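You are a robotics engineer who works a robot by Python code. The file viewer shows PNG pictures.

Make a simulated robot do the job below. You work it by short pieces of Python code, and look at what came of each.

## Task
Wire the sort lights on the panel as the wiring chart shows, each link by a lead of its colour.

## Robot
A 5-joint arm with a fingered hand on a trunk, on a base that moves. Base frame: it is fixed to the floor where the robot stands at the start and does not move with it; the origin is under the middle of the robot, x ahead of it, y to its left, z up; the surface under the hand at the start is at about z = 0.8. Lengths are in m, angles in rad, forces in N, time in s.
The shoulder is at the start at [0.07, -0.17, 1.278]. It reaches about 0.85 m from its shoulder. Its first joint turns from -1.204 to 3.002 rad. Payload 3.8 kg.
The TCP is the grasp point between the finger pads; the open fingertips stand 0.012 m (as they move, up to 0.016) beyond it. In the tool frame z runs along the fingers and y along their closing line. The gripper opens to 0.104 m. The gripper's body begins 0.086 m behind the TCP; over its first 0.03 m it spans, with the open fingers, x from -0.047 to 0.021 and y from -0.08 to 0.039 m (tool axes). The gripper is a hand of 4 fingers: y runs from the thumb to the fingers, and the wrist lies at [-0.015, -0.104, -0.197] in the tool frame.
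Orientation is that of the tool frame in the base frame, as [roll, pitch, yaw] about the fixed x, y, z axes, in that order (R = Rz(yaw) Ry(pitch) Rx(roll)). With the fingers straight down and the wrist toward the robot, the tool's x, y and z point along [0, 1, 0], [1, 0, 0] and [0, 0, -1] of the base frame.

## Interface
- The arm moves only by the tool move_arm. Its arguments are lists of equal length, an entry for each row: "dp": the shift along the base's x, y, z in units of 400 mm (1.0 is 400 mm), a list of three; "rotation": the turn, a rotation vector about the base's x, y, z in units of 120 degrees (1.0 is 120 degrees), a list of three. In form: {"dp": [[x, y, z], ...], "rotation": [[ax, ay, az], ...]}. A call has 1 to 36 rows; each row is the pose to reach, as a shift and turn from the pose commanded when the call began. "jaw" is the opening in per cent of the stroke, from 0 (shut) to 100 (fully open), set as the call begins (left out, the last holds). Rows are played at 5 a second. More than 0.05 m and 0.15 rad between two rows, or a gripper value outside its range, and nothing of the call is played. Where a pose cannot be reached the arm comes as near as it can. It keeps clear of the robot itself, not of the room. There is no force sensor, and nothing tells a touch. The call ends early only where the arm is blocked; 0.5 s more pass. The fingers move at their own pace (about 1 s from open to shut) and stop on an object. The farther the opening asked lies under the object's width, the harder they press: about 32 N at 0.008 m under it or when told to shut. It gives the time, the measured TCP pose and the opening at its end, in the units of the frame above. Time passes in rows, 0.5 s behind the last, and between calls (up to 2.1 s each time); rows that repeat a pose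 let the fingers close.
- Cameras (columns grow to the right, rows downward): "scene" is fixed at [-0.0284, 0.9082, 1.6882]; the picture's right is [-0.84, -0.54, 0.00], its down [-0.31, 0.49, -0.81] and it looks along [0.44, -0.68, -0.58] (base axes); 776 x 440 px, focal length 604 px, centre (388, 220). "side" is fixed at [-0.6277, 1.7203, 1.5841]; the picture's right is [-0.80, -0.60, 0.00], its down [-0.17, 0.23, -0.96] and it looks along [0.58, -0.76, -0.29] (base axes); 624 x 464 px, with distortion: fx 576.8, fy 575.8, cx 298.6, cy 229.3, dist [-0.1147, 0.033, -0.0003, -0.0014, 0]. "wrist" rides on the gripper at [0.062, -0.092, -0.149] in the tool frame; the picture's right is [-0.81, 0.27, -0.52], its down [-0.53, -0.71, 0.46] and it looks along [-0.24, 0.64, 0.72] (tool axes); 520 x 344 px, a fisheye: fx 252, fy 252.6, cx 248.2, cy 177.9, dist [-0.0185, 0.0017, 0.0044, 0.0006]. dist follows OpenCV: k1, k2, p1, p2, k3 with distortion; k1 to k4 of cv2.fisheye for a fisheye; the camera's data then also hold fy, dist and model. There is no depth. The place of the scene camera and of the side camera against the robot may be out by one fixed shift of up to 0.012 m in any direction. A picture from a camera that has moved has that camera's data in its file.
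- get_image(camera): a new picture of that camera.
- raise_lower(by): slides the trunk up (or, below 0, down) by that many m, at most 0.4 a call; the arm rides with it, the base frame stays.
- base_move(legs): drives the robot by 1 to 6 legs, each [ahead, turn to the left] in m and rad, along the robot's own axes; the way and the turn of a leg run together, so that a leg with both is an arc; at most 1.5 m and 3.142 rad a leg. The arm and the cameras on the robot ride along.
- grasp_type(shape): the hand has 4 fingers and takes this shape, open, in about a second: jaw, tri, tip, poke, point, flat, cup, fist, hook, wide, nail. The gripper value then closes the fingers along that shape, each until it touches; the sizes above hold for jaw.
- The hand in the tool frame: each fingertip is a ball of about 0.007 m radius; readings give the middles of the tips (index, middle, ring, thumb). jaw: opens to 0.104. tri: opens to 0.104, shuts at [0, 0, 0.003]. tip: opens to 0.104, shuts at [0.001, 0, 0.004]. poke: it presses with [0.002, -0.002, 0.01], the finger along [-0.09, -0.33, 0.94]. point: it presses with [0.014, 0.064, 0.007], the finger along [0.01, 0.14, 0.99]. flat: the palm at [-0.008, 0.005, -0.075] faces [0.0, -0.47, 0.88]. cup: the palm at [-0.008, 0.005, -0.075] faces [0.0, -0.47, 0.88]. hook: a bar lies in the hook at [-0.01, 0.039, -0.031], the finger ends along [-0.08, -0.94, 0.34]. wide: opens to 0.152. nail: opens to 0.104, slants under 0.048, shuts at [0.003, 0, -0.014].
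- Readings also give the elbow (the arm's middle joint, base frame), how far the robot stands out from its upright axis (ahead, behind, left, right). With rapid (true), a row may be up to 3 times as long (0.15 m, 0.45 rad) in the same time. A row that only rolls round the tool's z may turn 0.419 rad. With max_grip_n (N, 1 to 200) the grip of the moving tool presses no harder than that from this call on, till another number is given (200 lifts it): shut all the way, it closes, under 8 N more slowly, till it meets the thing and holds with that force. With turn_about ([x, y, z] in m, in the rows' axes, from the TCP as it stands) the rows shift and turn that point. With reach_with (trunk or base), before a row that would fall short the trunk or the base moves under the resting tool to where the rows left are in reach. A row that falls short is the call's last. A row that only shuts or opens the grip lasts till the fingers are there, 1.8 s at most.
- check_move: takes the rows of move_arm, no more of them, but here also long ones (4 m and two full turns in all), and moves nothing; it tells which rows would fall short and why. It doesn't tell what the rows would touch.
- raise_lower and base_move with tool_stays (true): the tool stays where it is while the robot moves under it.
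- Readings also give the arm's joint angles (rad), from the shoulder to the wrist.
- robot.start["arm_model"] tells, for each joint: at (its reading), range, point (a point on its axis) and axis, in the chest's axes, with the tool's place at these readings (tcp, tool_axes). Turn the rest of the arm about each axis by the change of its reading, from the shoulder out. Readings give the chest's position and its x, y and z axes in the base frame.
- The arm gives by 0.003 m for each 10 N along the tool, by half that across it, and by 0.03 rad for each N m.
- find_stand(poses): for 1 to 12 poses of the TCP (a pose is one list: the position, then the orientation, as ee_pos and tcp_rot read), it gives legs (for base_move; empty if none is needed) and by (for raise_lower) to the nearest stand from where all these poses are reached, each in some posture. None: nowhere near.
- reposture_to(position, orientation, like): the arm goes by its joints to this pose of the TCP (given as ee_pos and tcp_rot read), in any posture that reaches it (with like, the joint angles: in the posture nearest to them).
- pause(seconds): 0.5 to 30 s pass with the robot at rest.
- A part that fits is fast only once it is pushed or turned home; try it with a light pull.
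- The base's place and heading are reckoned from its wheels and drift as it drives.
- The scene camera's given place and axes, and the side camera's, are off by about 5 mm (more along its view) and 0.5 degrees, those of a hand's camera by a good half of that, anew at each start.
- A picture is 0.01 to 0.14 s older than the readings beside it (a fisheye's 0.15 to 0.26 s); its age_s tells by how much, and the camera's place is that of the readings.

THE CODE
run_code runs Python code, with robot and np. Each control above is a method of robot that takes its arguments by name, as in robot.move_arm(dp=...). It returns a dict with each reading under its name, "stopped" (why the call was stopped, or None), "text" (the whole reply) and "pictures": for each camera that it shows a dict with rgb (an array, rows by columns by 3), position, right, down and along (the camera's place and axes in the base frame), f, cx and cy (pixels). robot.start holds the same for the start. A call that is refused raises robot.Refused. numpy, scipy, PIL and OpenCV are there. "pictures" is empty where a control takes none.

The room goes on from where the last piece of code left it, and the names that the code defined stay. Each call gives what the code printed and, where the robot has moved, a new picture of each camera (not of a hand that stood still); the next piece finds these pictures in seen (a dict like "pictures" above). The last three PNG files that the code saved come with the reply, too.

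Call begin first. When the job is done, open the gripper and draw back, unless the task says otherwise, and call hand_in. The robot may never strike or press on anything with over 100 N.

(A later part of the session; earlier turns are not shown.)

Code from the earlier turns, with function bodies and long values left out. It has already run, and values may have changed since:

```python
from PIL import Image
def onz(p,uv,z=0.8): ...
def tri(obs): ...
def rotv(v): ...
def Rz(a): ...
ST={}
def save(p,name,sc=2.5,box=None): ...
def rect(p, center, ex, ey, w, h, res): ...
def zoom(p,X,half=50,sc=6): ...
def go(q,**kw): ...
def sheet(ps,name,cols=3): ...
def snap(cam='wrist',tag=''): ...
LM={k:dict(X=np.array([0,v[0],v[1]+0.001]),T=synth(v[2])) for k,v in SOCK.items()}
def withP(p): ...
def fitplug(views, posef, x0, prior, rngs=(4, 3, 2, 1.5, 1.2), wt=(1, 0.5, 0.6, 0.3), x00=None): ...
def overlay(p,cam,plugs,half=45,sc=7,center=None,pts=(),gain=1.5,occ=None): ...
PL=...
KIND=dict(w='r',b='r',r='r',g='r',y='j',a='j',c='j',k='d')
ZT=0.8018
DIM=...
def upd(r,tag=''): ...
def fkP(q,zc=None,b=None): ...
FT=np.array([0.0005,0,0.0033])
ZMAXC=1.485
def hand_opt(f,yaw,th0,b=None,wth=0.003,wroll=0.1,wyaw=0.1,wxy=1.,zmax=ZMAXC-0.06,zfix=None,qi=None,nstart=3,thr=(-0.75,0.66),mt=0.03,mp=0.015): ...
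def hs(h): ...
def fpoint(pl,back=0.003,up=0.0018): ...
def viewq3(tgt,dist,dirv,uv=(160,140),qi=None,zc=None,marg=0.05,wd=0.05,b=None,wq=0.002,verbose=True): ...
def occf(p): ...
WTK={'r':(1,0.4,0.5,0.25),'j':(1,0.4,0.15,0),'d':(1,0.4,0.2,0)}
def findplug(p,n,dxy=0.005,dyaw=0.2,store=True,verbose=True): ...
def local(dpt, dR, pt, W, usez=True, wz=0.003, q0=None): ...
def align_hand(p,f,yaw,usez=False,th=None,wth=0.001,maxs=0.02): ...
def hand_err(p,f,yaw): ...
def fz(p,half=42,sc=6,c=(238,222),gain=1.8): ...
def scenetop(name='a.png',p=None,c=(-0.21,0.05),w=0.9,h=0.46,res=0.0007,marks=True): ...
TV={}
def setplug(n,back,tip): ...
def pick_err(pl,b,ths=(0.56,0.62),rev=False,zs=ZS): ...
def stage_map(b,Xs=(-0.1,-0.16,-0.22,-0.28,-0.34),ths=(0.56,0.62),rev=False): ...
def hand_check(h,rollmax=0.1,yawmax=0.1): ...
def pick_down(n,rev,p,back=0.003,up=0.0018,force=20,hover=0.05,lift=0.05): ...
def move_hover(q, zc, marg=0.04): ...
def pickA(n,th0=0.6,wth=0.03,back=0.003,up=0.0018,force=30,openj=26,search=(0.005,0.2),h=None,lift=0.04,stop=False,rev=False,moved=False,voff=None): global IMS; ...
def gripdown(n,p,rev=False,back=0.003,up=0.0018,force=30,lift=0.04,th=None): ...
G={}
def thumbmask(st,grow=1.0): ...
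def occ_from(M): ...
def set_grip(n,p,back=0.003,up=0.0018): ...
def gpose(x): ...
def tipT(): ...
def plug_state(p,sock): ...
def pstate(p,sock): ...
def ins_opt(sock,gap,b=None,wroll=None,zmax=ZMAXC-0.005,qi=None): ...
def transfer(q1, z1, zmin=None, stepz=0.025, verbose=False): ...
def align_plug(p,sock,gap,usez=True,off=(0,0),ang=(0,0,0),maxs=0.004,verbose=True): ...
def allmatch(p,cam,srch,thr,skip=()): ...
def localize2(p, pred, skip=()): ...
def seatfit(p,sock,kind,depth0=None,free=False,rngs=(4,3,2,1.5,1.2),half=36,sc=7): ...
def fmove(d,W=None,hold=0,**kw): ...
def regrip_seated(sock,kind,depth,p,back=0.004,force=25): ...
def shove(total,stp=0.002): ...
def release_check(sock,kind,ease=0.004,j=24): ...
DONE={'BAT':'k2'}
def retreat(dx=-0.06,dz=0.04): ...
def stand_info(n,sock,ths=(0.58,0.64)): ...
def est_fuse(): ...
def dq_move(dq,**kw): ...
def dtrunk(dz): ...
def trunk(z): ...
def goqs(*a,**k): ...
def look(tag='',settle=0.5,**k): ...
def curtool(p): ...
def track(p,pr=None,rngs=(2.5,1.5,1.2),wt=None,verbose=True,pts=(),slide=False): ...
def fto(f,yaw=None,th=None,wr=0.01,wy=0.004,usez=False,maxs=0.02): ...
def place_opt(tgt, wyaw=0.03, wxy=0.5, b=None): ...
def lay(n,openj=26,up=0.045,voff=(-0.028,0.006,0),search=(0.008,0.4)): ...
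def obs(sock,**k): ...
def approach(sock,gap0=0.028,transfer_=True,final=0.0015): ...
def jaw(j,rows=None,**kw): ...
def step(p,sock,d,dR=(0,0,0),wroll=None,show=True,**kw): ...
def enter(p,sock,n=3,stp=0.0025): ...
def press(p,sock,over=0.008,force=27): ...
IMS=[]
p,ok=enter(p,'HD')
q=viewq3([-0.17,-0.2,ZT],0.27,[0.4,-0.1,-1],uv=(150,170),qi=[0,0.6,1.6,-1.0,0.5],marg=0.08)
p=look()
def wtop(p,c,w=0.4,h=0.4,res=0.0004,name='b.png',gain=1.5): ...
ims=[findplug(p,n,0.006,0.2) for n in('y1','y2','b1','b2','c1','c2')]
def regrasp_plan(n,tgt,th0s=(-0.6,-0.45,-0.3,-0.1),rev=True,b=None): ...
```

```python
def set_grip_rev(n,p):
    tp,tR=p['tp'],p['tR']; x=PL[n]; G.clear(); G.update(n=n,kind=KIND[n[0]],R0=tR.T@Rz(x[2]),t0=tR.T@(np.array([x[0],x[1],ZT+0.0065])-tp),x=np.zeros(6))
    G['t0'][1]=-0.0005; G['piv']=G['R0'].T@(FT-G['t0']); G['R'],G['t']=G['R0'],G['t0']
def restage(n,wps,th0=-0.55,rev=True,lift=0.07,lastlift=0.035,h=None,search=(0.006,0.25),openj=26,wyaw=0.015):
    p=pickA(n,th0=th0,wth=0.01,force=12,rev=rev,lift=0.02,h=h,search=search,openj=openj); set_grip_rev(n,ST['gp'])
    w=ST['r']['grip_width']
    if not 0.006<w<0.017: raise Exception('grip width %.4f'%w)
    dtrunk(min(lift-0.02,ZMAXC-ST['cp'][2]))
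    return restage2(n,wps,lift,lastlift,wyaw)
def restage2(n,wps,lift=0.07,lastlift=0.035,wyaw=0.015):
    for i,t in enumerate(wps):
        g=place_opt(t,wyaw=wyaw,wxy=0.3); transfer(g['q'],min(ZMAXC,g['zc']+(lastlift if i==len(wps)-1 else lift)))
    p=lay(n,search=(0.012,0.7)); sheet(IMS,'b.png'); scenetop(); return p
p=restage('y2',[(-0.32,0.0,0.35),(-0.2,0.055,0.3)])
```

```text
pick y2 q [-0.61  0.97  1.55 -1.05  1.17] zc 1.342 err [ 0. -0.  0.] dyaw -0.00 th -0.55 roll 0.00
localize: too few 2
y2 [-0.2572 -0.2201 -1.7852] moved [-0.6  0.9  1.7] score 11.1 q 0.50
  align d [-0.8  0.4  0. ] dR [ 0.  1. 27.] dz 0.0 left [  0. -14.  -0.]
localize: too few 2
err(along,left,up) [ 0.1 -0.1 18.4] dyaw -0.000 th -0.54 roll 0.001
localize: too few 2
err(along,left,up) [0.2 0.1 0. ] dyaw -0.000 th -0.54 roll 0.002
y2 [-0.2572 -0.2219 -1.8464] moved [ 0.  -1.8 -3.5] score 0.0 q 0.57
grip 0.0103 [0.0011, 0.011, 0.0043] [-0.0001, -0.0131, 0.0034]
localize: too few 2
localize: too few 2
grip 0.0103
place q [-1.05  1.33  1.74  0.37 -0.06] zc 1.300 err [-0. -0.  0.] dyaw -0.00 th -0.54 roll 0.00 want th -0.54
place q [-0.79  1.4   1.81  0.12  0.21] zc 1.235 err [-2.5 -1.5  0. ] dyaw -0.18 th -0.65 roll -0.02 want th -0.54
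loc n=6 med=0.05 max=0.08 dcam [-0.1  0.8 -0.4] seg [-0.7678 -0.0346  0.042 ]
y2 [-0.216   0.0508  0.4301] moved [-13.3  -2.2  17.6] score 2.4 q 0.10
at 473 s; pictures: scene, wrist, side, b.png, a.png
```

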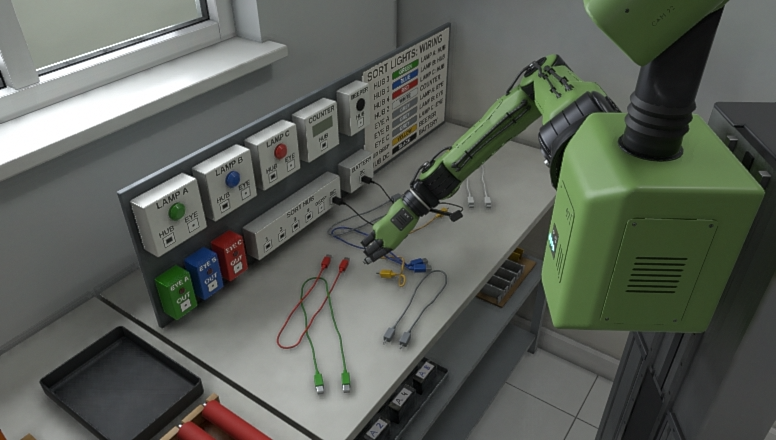

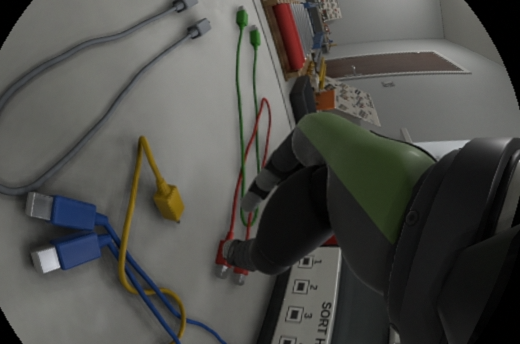

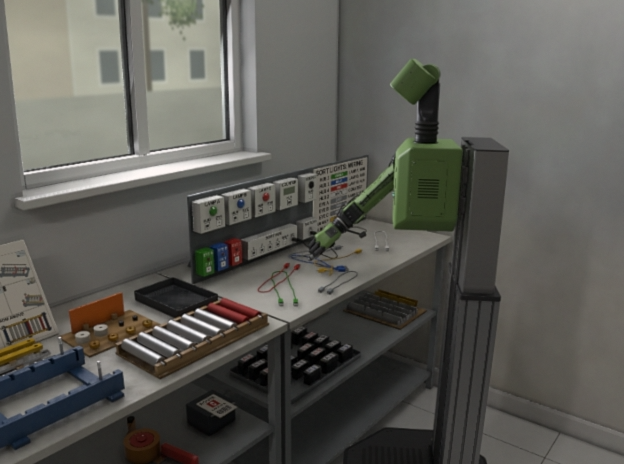

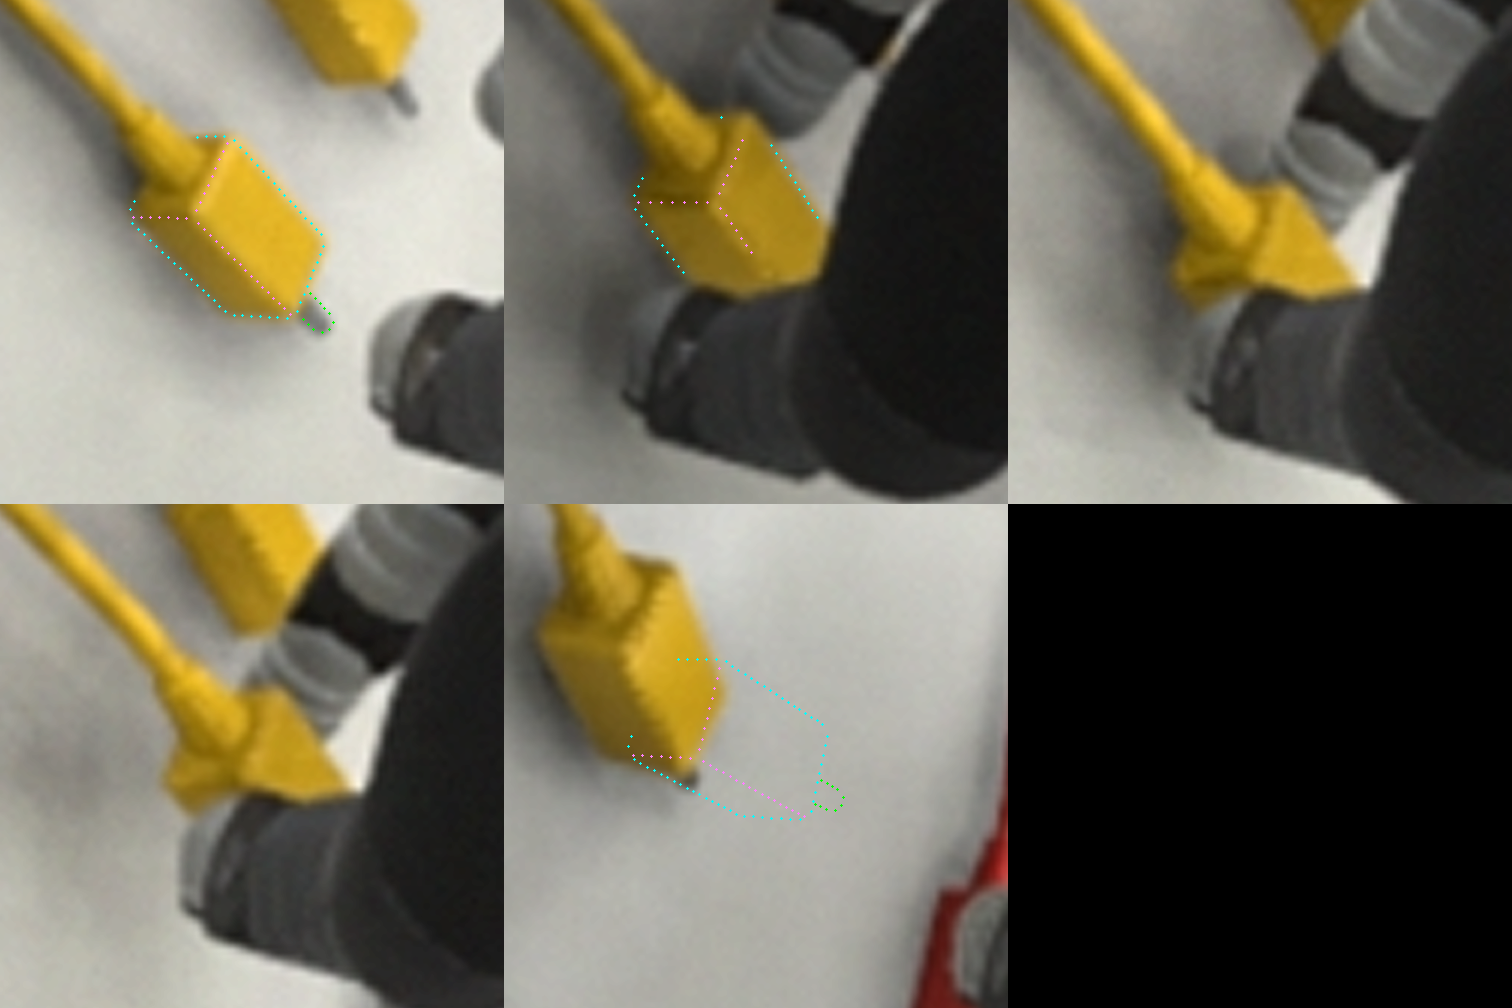

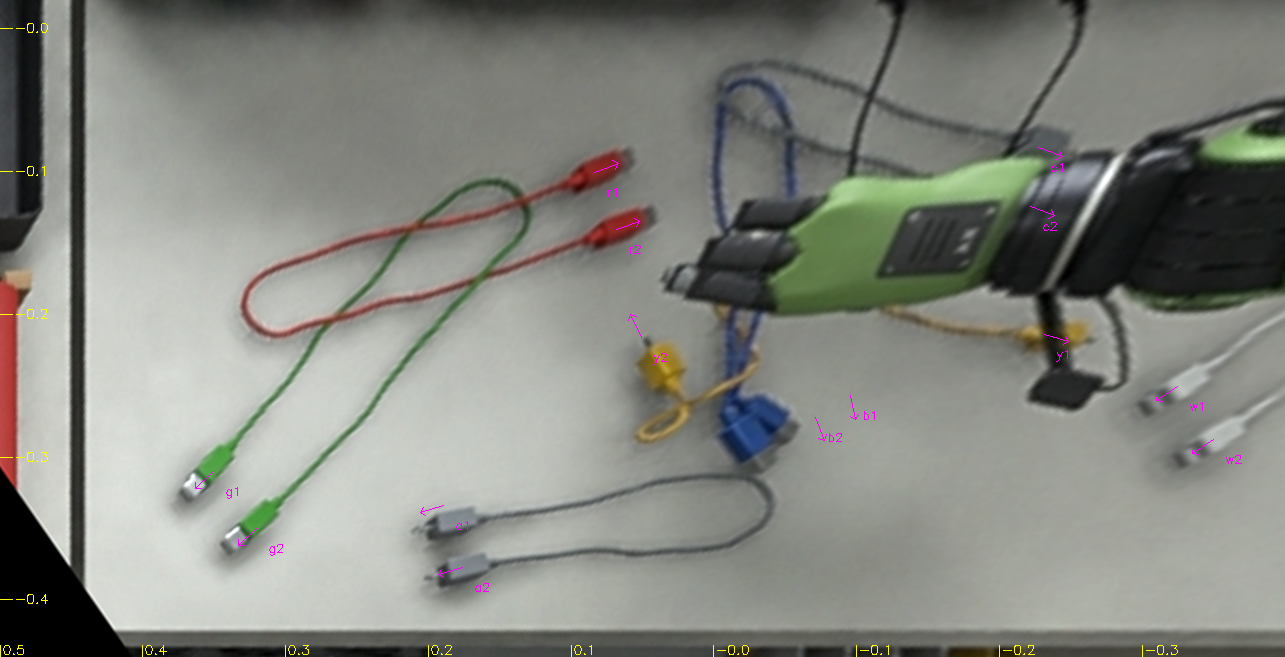

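```python
pA=p
dtrunk(0.06)
q=viewq3([-0.24,0.0,ZT],0.2,[0.3,-0.3,-1],uv=(150,170),qi=[-0.3,0.6,1.9,-1.2,1.2],marg=0.075); go(q); pB=look()
save(np.clip(pB['rgb']*1.4,0,255).astype(np.uint8),'a.png',3.5,(0,40,300,320)); save(np.clip(pA['rgb']*1.4,0,255).astype(np.uint8),'b.png',3.5,(0,60,300,340))
```

```text
view q [-0.29  0.81  1.89 -1.39  0.3 ] tcp [-0.207 -0.052  0.892] cam [-0.318  0.065  0.983] pix [119. 162.] [(0.074, 'tip'), (0.155, 'palm2'), (0.537, 'upper')]
loc n=9 med=0.04 max=0.11 dcam [ 0.2 -1.1 -0.5] seg [-0.7678 -0.0347  0.0419]
at 478 s; pictures: scene, wrist, side, a.png, b.png
```

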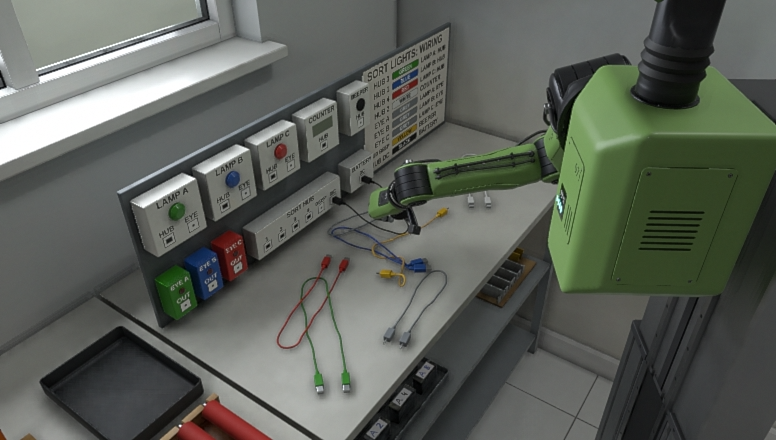

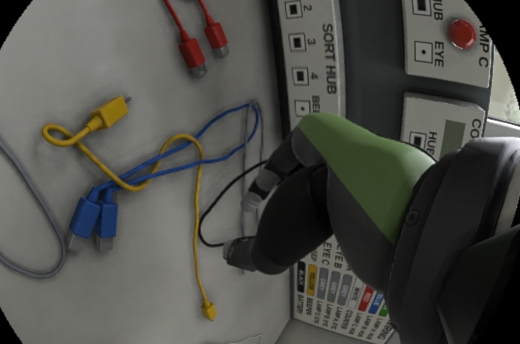

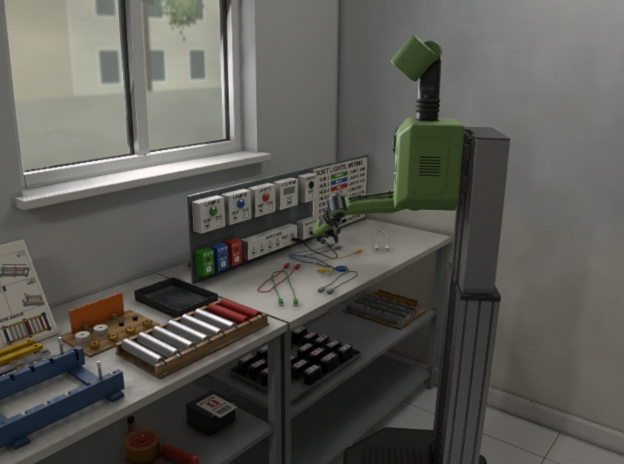

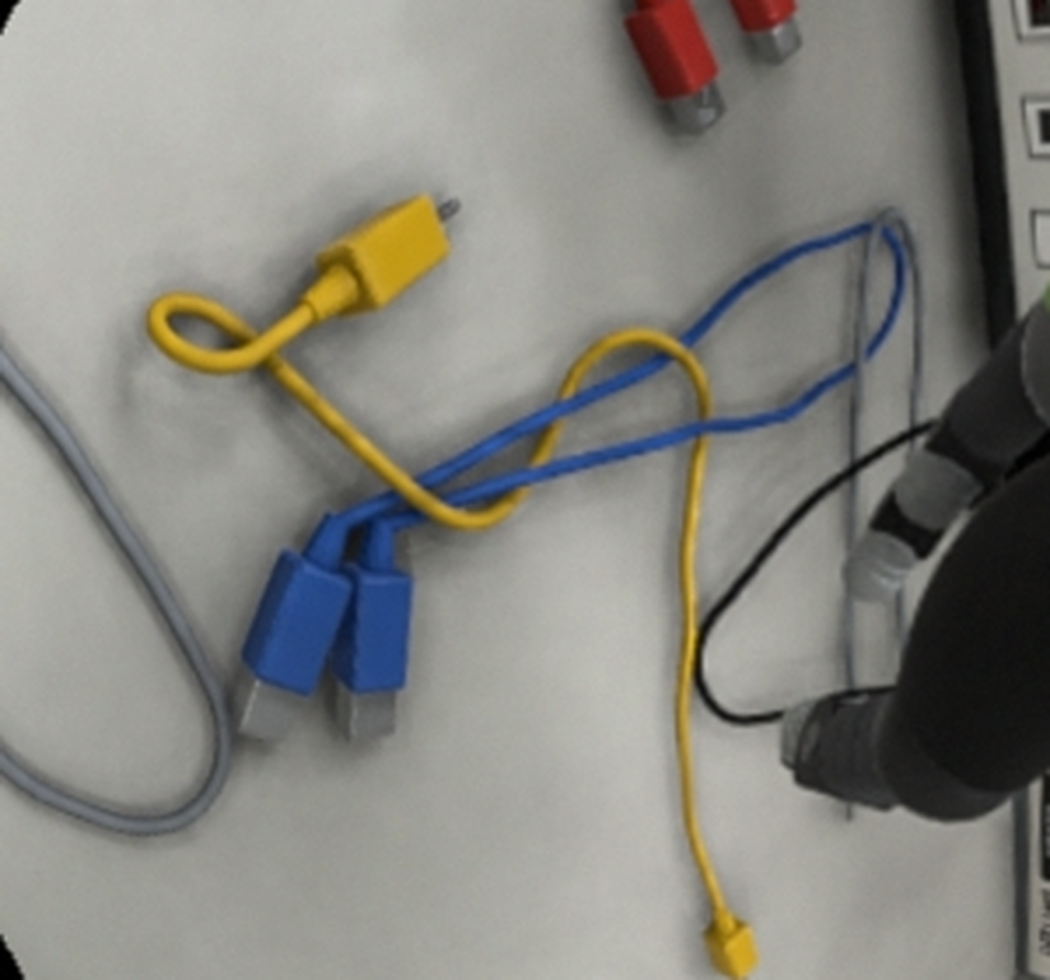

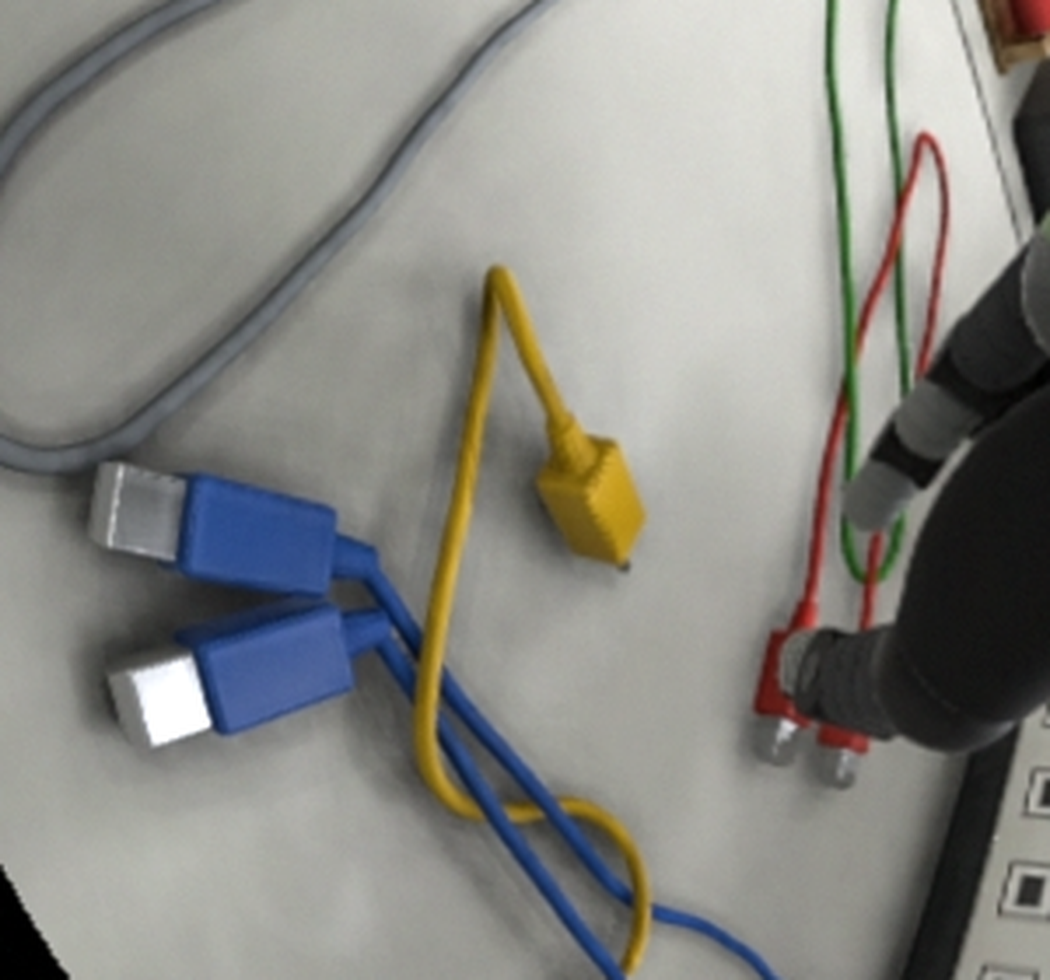

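```python
ims=[zoom(pB,(245,135),40,8)]
for t,d,dv,qi in [([-0.06,-0.03,ZT],0.17,[0.4,-0.2,-1],[0.3,0.6,1.0,-0.9,0.9]),([-0.15,0.2,ZT],0.2,[0.3,0.2,-1],[0.3,0.0,1.2,-0.9,0.6])]:
    q=viewq3(t,d,dv,uv=(150,170),qi=qi,marg=0.06,wq=0.004); go(q); p=look(); ims.append(zoom(withP(p),np.array(t),*( (50,6.4) if d<0.19 else (100,3.2))))
sheet([np.clip(i*1.5,0,255).astype(np.uint8) for i in ims],'a.png',2)
```

```text
view q [ 0.23  0.75  1.16 -1.53  0.94] tcp [-0.125 -0.118  0.871] cam [-0.107  0.027  0.985] pix [ 86. 149.] [(0.057, 'tip'), (0.059, 'palm2'), (0.587, 'ring')]
loc n=7 med=0.09 max=0.10 dcam [ 0.4  0.2 -0.2] seg [-0.7678 -0.0346  0.0418]
view q [ 0.24  0.35  1.52 -1.13 -0.53] tcp [-0.096  0.164  0.877] cam [-0.246  0.198  0.981] pix [131. 160.] [(0.06, 'tip'), (0.064, 'ring'), (0.721, 'upper')]
loc n=14 med=0.06 max=0.13 dcam [-0.5 -0.7  0. ] seg [-0.7679 -0.0347  0.0418]
at 487 s; pictures: scene, wrist, side, a.png
```

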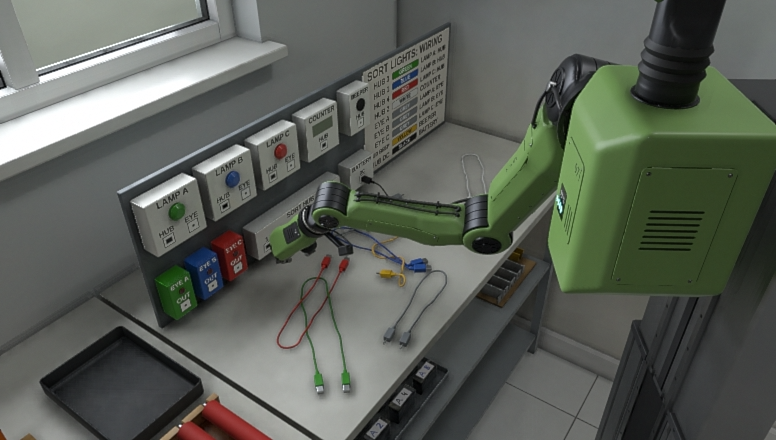

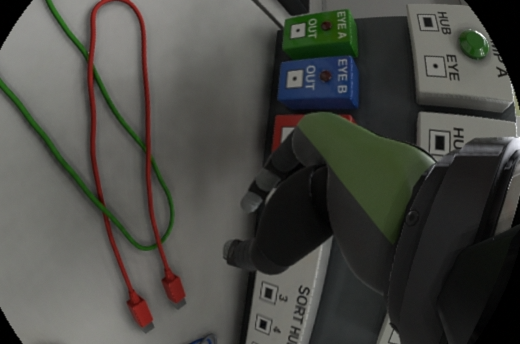

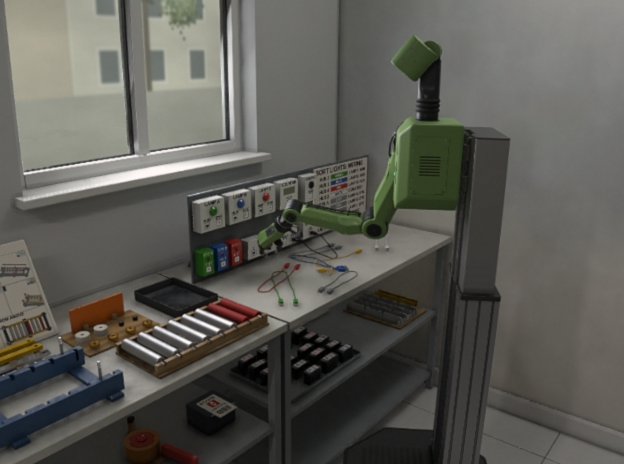

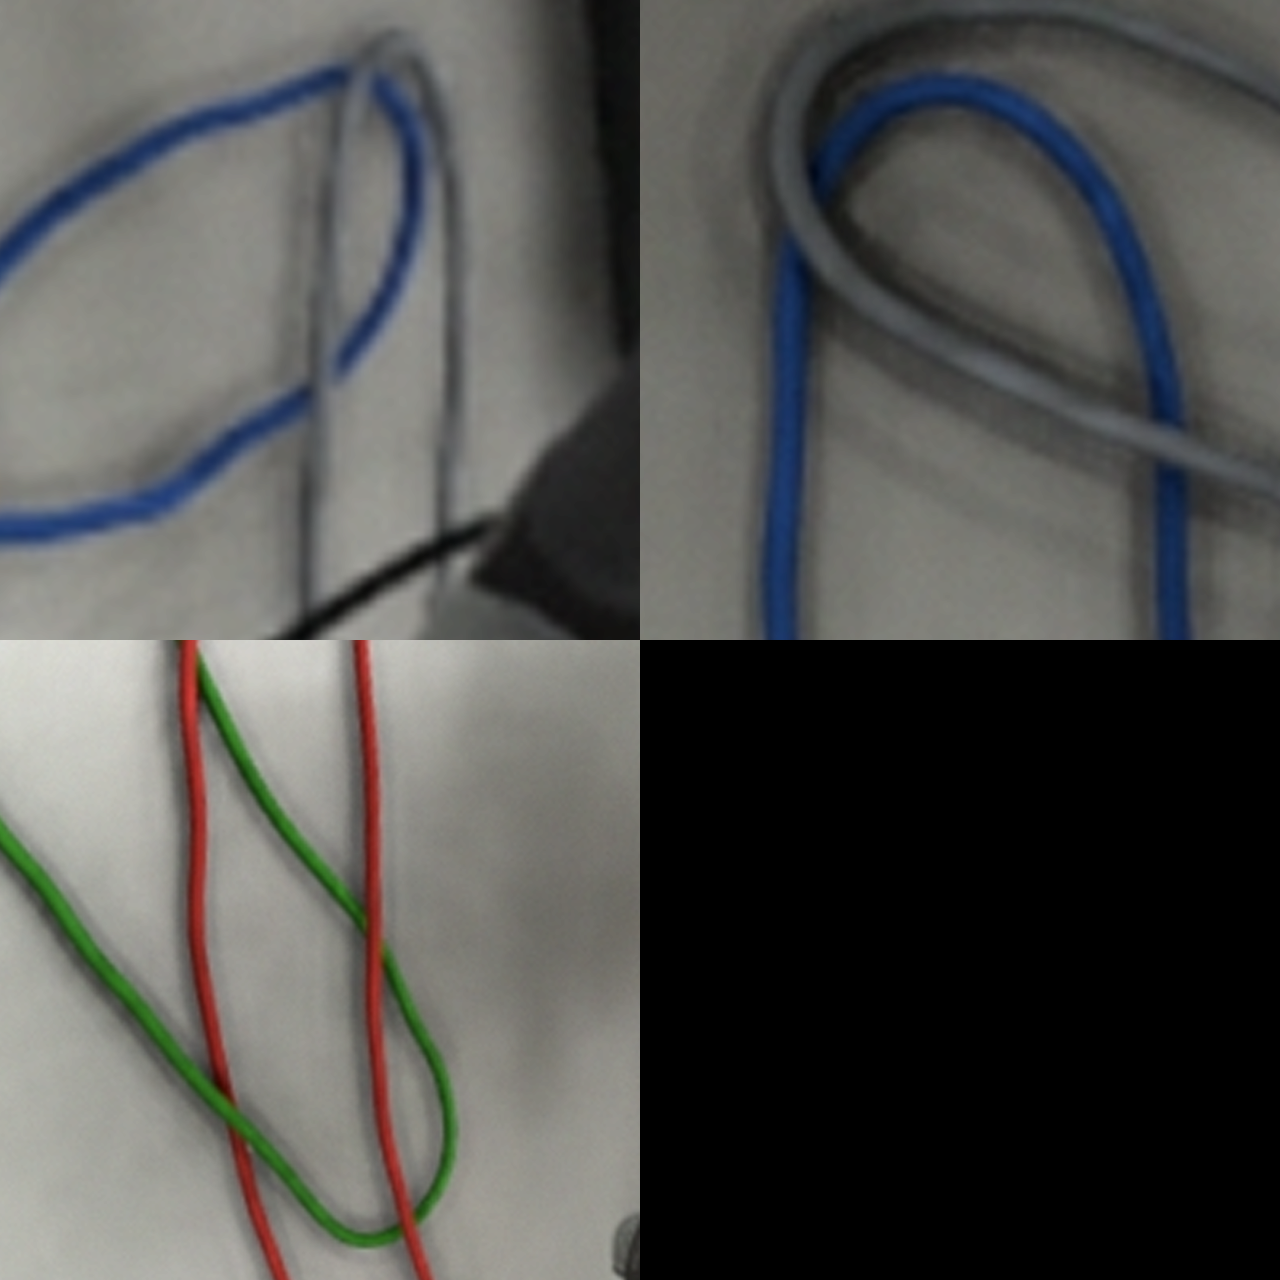

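```python
def fit6(ps,n,x0,rngs=(6,4,3,2,1.5,1.2),pr=(.005,.005,.005,.3,.3,.3)):
    kind=KIND[n[0]]; posef=lambda x,iv:[(kind,DIM[kind],Rz(x[5])@rotv([0,x[4],0])@rotv([x[3],0,0]),x[:3])]
    x,sd,q=fitplug([(a,a['P'],occf(a)) for a in ps],posef,x0,pr,rngs=rngs,wt=WTK[kind])
    print(n,'c',x[:3],'h %.1f'%((x[2]-ZT)*1000),'rpy',np.degrees(x[3:]).round(1),'q %.2f'%q)
    return x,[overlay(a,a['P'],posef(x,0),half=42,sc=6,occ=occf(a)) for a in ps]
def uvA(u,v): return (u/3.5,60+v/3.5)
def uvB(u,v): return (u/3.5,40+v/3.5)
tipX,e=tri([(pA['P'],uvA(627,567)),(pB['P'],uvB(458,203))]); bootX,e2=tri([(pA['P'],uvA(562,422)),(pB['P'],uvB(312,306))]); print(tipX,e,bootX,e2)
d=tipX-bootX; print(np.linalg.norm(d)); d/=np.linalg.norm(d)
x,ims=fit6([pA,pB],'y2',np.r_[tipX-d*0.027,0.2,-np.arcsin(d[2]),np.arctan2(d[1],d[0])]); Y2=x
for n,a,b_ in(('b2',(318,562),(262,728)),('b1',(378,572),(368,728))):
    A_=onz(pB['P'],uvB(*a),ZT+0.012);B_=onz(pB['P'],uvB(*b_),ZT+0.010); dd=B_-A_; yw=np.arctan2(dd[1],dd[0]); c=A_+0.013*dd/np.linalg.norm(dd)
    x,im=fit6([pA,pB],n,np.r_[c[:2],ZT+0.0065,0,0,yw]); ims+=im; PL[n]=[x[0],x[1],x[5]]
sheet(ims,'a.png')
```

```text
[-0.2141  0.0443  0.8051] [array([0.2, 0.3]), array([-0.4,  0. ])] [-0.2606  0.0385  0.8198] [array([0.4, 0.6]), array([-0.6,  0.1])]
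0.04909662533323406
y2 c [-0.239   0.041   0.8118] h 10.0 rpy [-1.  18.8  7.6] q 0.59
b2 c [-0.2874 -0.0201  0.8088] h 7.0 rpy [  -1.9    1.3 -142.9] q 0.48
b1 c [-0.2718 -0.0319  0.8081] h 6.3 rpy [  -5.9    6.4 -120.2] q 0.37
at 487 s; pictures: a.png
```

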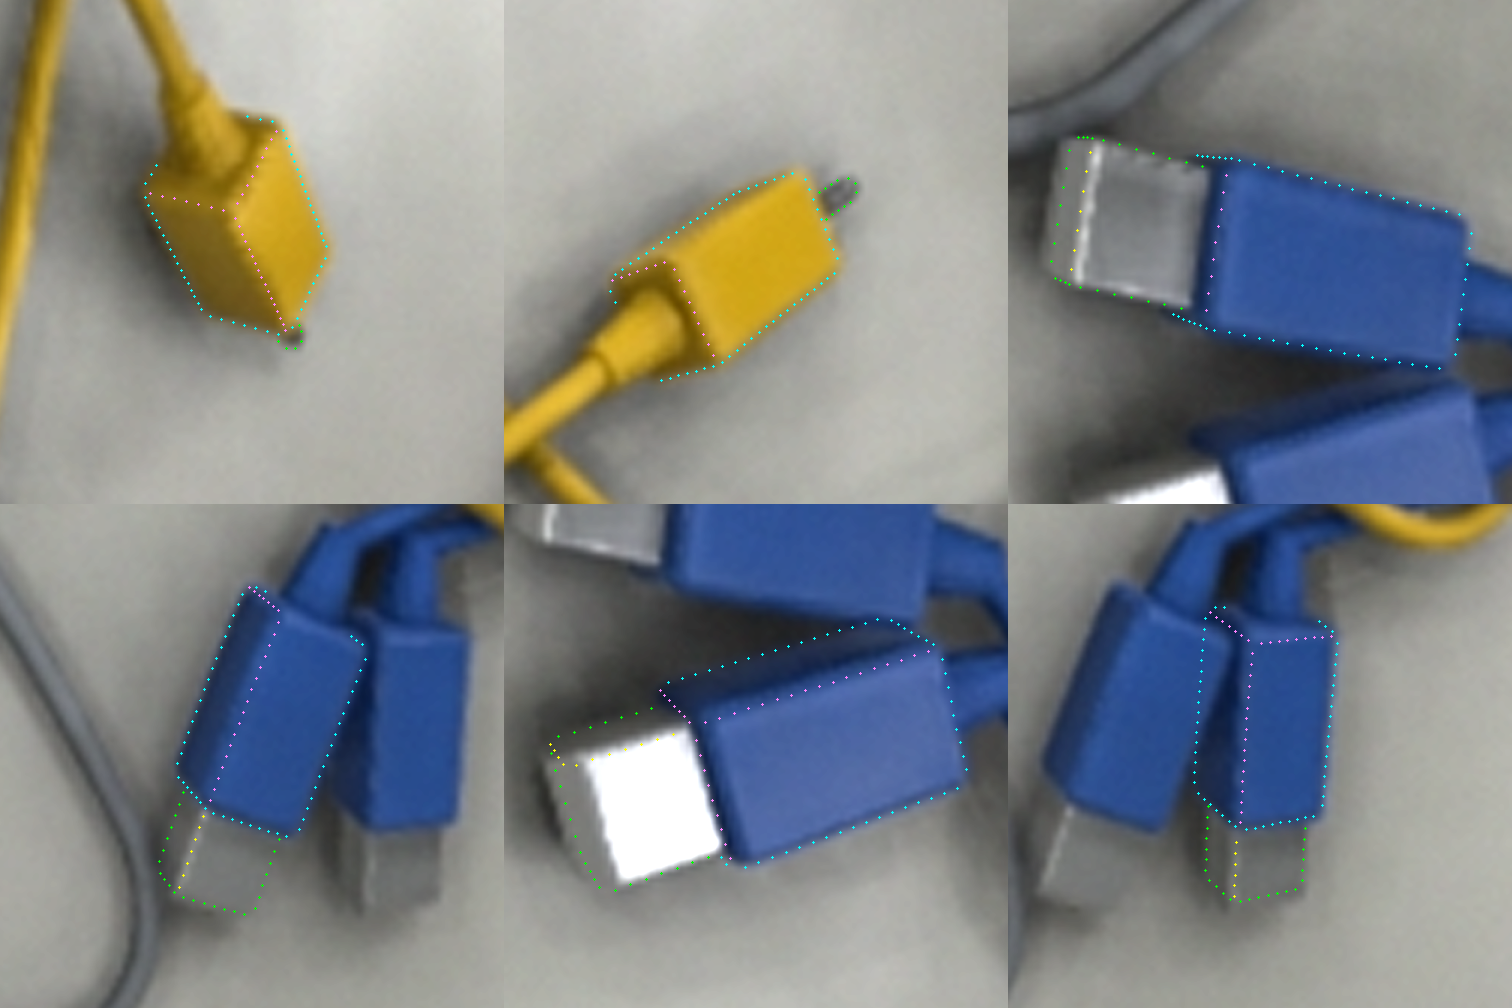

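```python
def R6(x): return Rz(x[5])@rotv([0,x[4],0])@rotv([x[3],0,0])
def pick6(n,x,rev,th0,wth=0.01,back=0.003,openj=26,lift=0.02,force=12,hover=0.05):
    global IMS
    IMS=[]; R=R6(x); f=x[:3]+R@[-back,0,0.001]; f[2]=max(f[2],ZT+0.0083); yw=x[5]+(np.pi if rev else 0)
    h=hand_opt(f,yw,th0,wth=wth,zmax=ZMAXC-hover); print(hs(h)); hand_check(h)
    if abs(ST['r']['grip_width']-openj*0.00104)>0.003: jaw(openj)
    move_hover(h['q'],h['zc']+hover,marg=0.035); p=look(verbose=False); kind=KIND[n[0]]
    IMS.append(overlay(p,p['P'],[(kind,DIM[kind],R,x[:3])],half=42,sc=6))
    align_hand(p,f+[0,0,hover],yw); dtrunk(0.02-hover)
    for i in range(3):
        p=look(verbose=False); print(hand_err(p,f,yw)); e=p['tp']+p['tR']@FT-f
        if np.hypot(*e[:2])<0.001 or i==2: break
        align_hand(p,f+[0,0,0.02],yw)
    dtrunk(-e[2]); p=look(verbose=False); IMS.append(overlay(p,p['P'],[(kind,DIM[kind],R,x[:3])],half=42,sc=6))
    r=jaw(0,max_grip_n=force); print('grip',r['grip_width']); p=look(verbose=False); IMS.append(fz(p)); tp,tR=p['tp'],p['tR']
    G.clear(); G.update(n=n,kind=kind,R0=tR.T@R,t0=tR.T@(x[:3]-tp),x=np.zeros(6)); G['t0'][1]=-0.0005; G['piv']=G['R0'].T@(FT-G['t0']); G['R'],G['t']=G['R0'],G['t0']
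    dtrunk(lift); p=look(verbose=False); IMS.append(fz(p)); return p
p=pick6('y2',Y2,True,-0.3); dtrunk(0.04)
g=place_opt((-0.28,-0.07,-0.6),wyaw=0.01,wxy=0.3); transfer(g['q'],min(ZMAXC,g['zc']+0.07)); p=look(verbose=False); sheet(IMS,'b.png'); scenetop()
```

```text
q [-0.87  1.4   1.82  0.13  0.21] zc 1.262 err [-0.1 -0.   0. ] dyaw -0.00 th -0.57 roll -0.00
  align d [ 1.  -0.4  0.7] dR [-1. -0.  2.] dz 0.0 left [ 0. -4.  0.]
err(along,left,up) [-0.7  0.  19.7] dyaw -0.001 th -0.57 roll 0.000
grip 0.008
place q [-0.54  0.61  1.15  0.36 -0.41] zc 1.440 err [ 0.7  0.  -0.1] dyaw 0.32 th -0.80 roll -0.00 want th -0.90
at 519 s; pictures: scene, wrist, side, b.png, a.png
```

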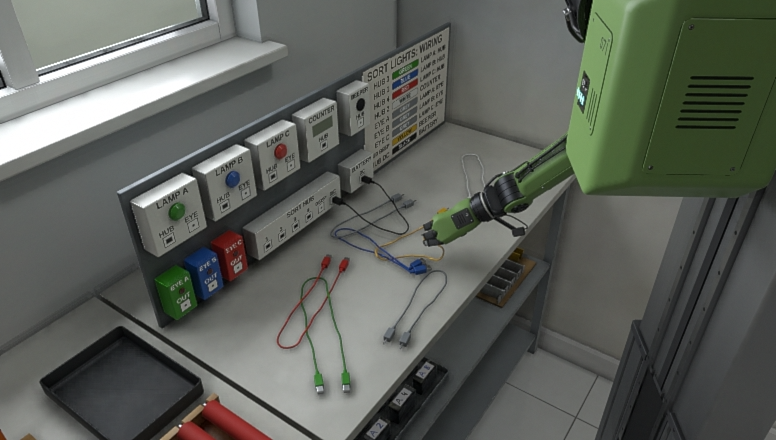

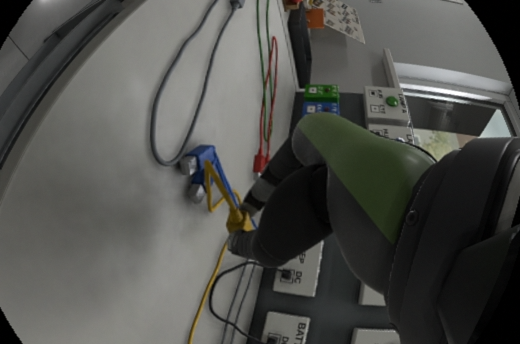

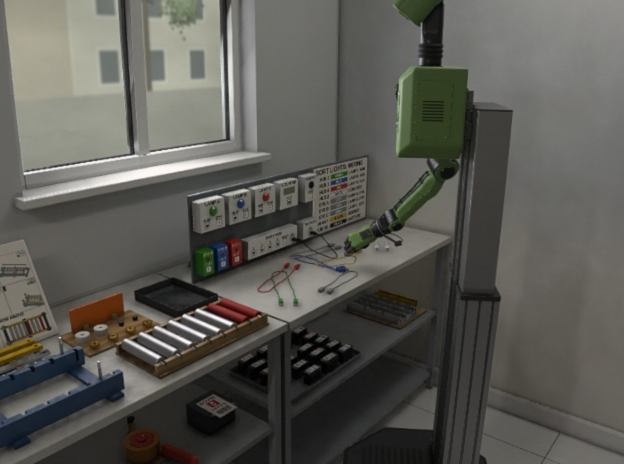

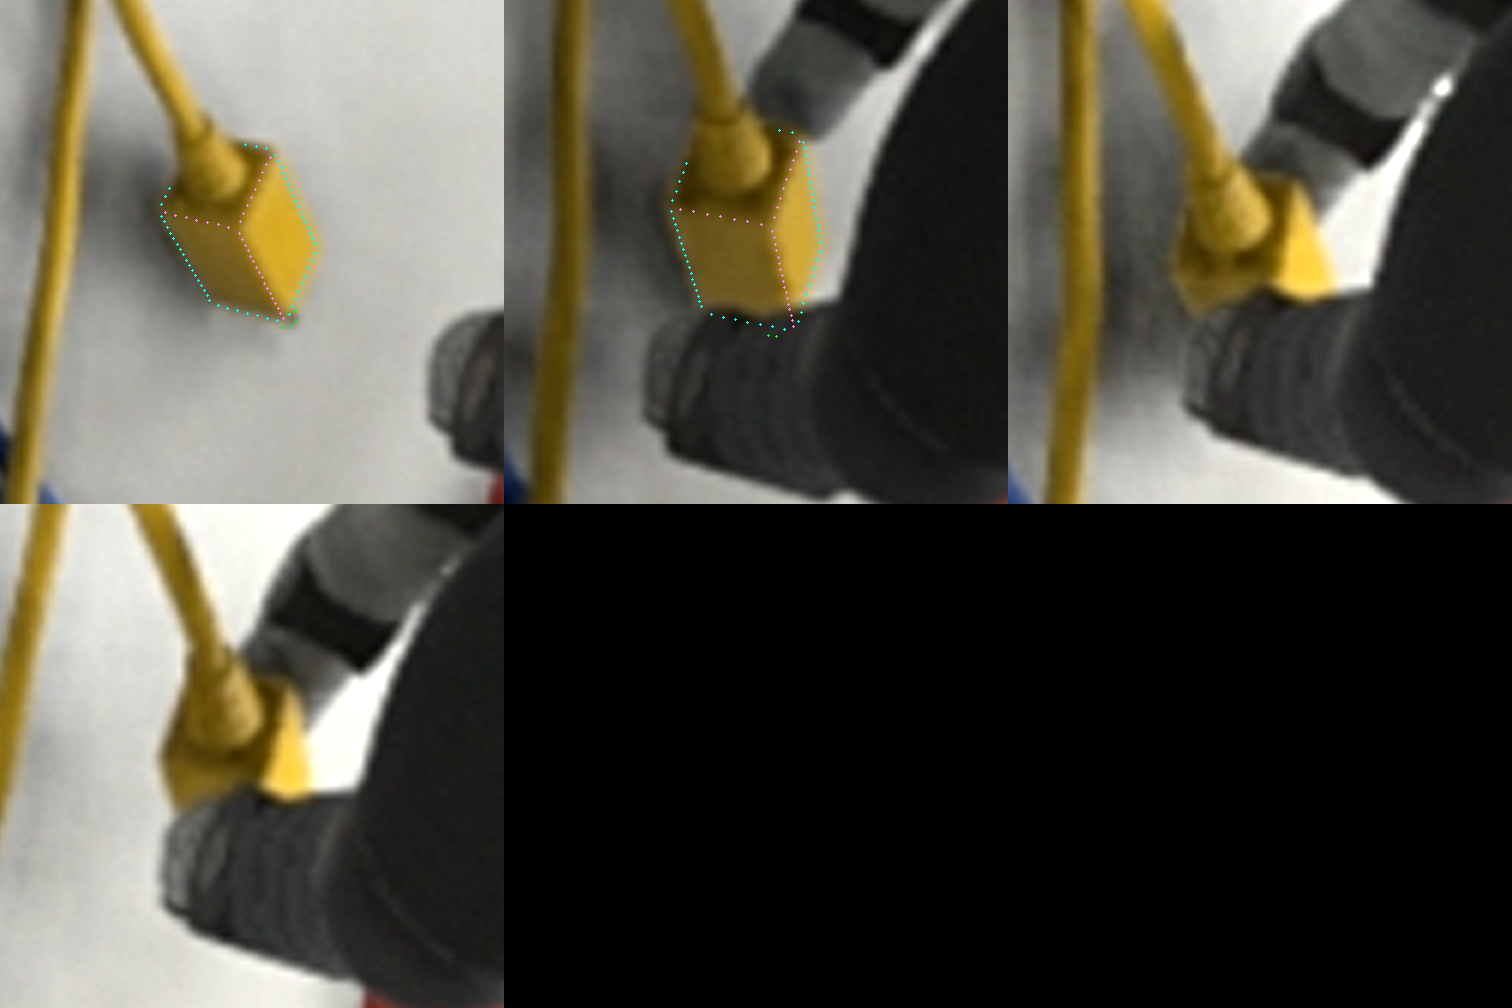

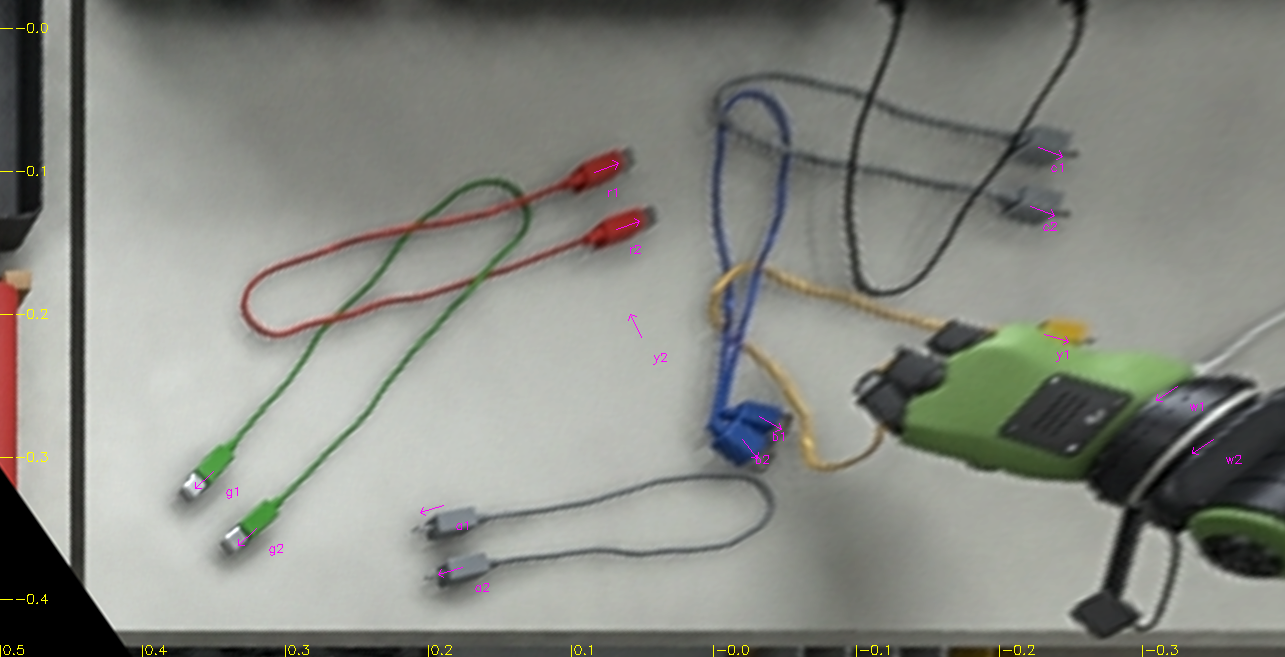

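```python
tgt=(-0.275,-0.175,-0.9)
g=hand_opt(fpoint(tgt,up=0.003),tgt[2]+np.pi,-0.68,wth=0.02,wyaw=0.01,wxy=0.3,zmax=ZMAXC-0.045); print(hs(g))
transfer(g['q'],g['zc']+0.04); IMS=[]
p=look(verbose=False); dtrunk(ZT+0.011-(p['tp']+p['tR']@FT)[2]); jaw(28); dtrunk(0.05); PL['y2']=list(tgt); p=look(); IMS.append(findplug(p,'y2',0.015,0.7))
q=viewq3([-0.26,-0.03,ZT],0.19,[0.2,-0.2,-1],uv=(150,170),qi=[-0.3,0.6,1.9,-1.2,1.0],marg=0.06); go(q); pB=look(); wtop(pB,(-0.24,-0.05),0.36,0.3,0.0003); sheet(IMS,'a.png',1)
```

```text
q [-0.57  0.76  1.03  0.3   0.09] zc 1.440 err [ 1.2 -0.3 -0.1] dyaw 0.29 th -0.57 roll 0.00
loc n=25 med=0.06 max=0.20 dcam [ 0.1 -0.  -0.3] seg [-0.7676 -0.0348  0.0427]
y2 [-0.2889 -0.1613 -0.2781] moved [-13.9  13.7  35.6] score 5.4 q 0.13
view q [-0.22  0.6   1.32 -0.68 -0.15] tcp [-0.198 -0.067  0.878] cam [-0.334  0.003  0.984] pix [118. 163.] [(0.059, 'tip'), (0.159, 'palm2'), (0.585, 'upper')]
loc n=13 med=0.07 max=0.12 dcam [-0.3  0.1 -0.5] seg [-0.7676 -0.0347  0.0425]
at 529 s; pictures: scene, wrist, side, b.png, a.png
```

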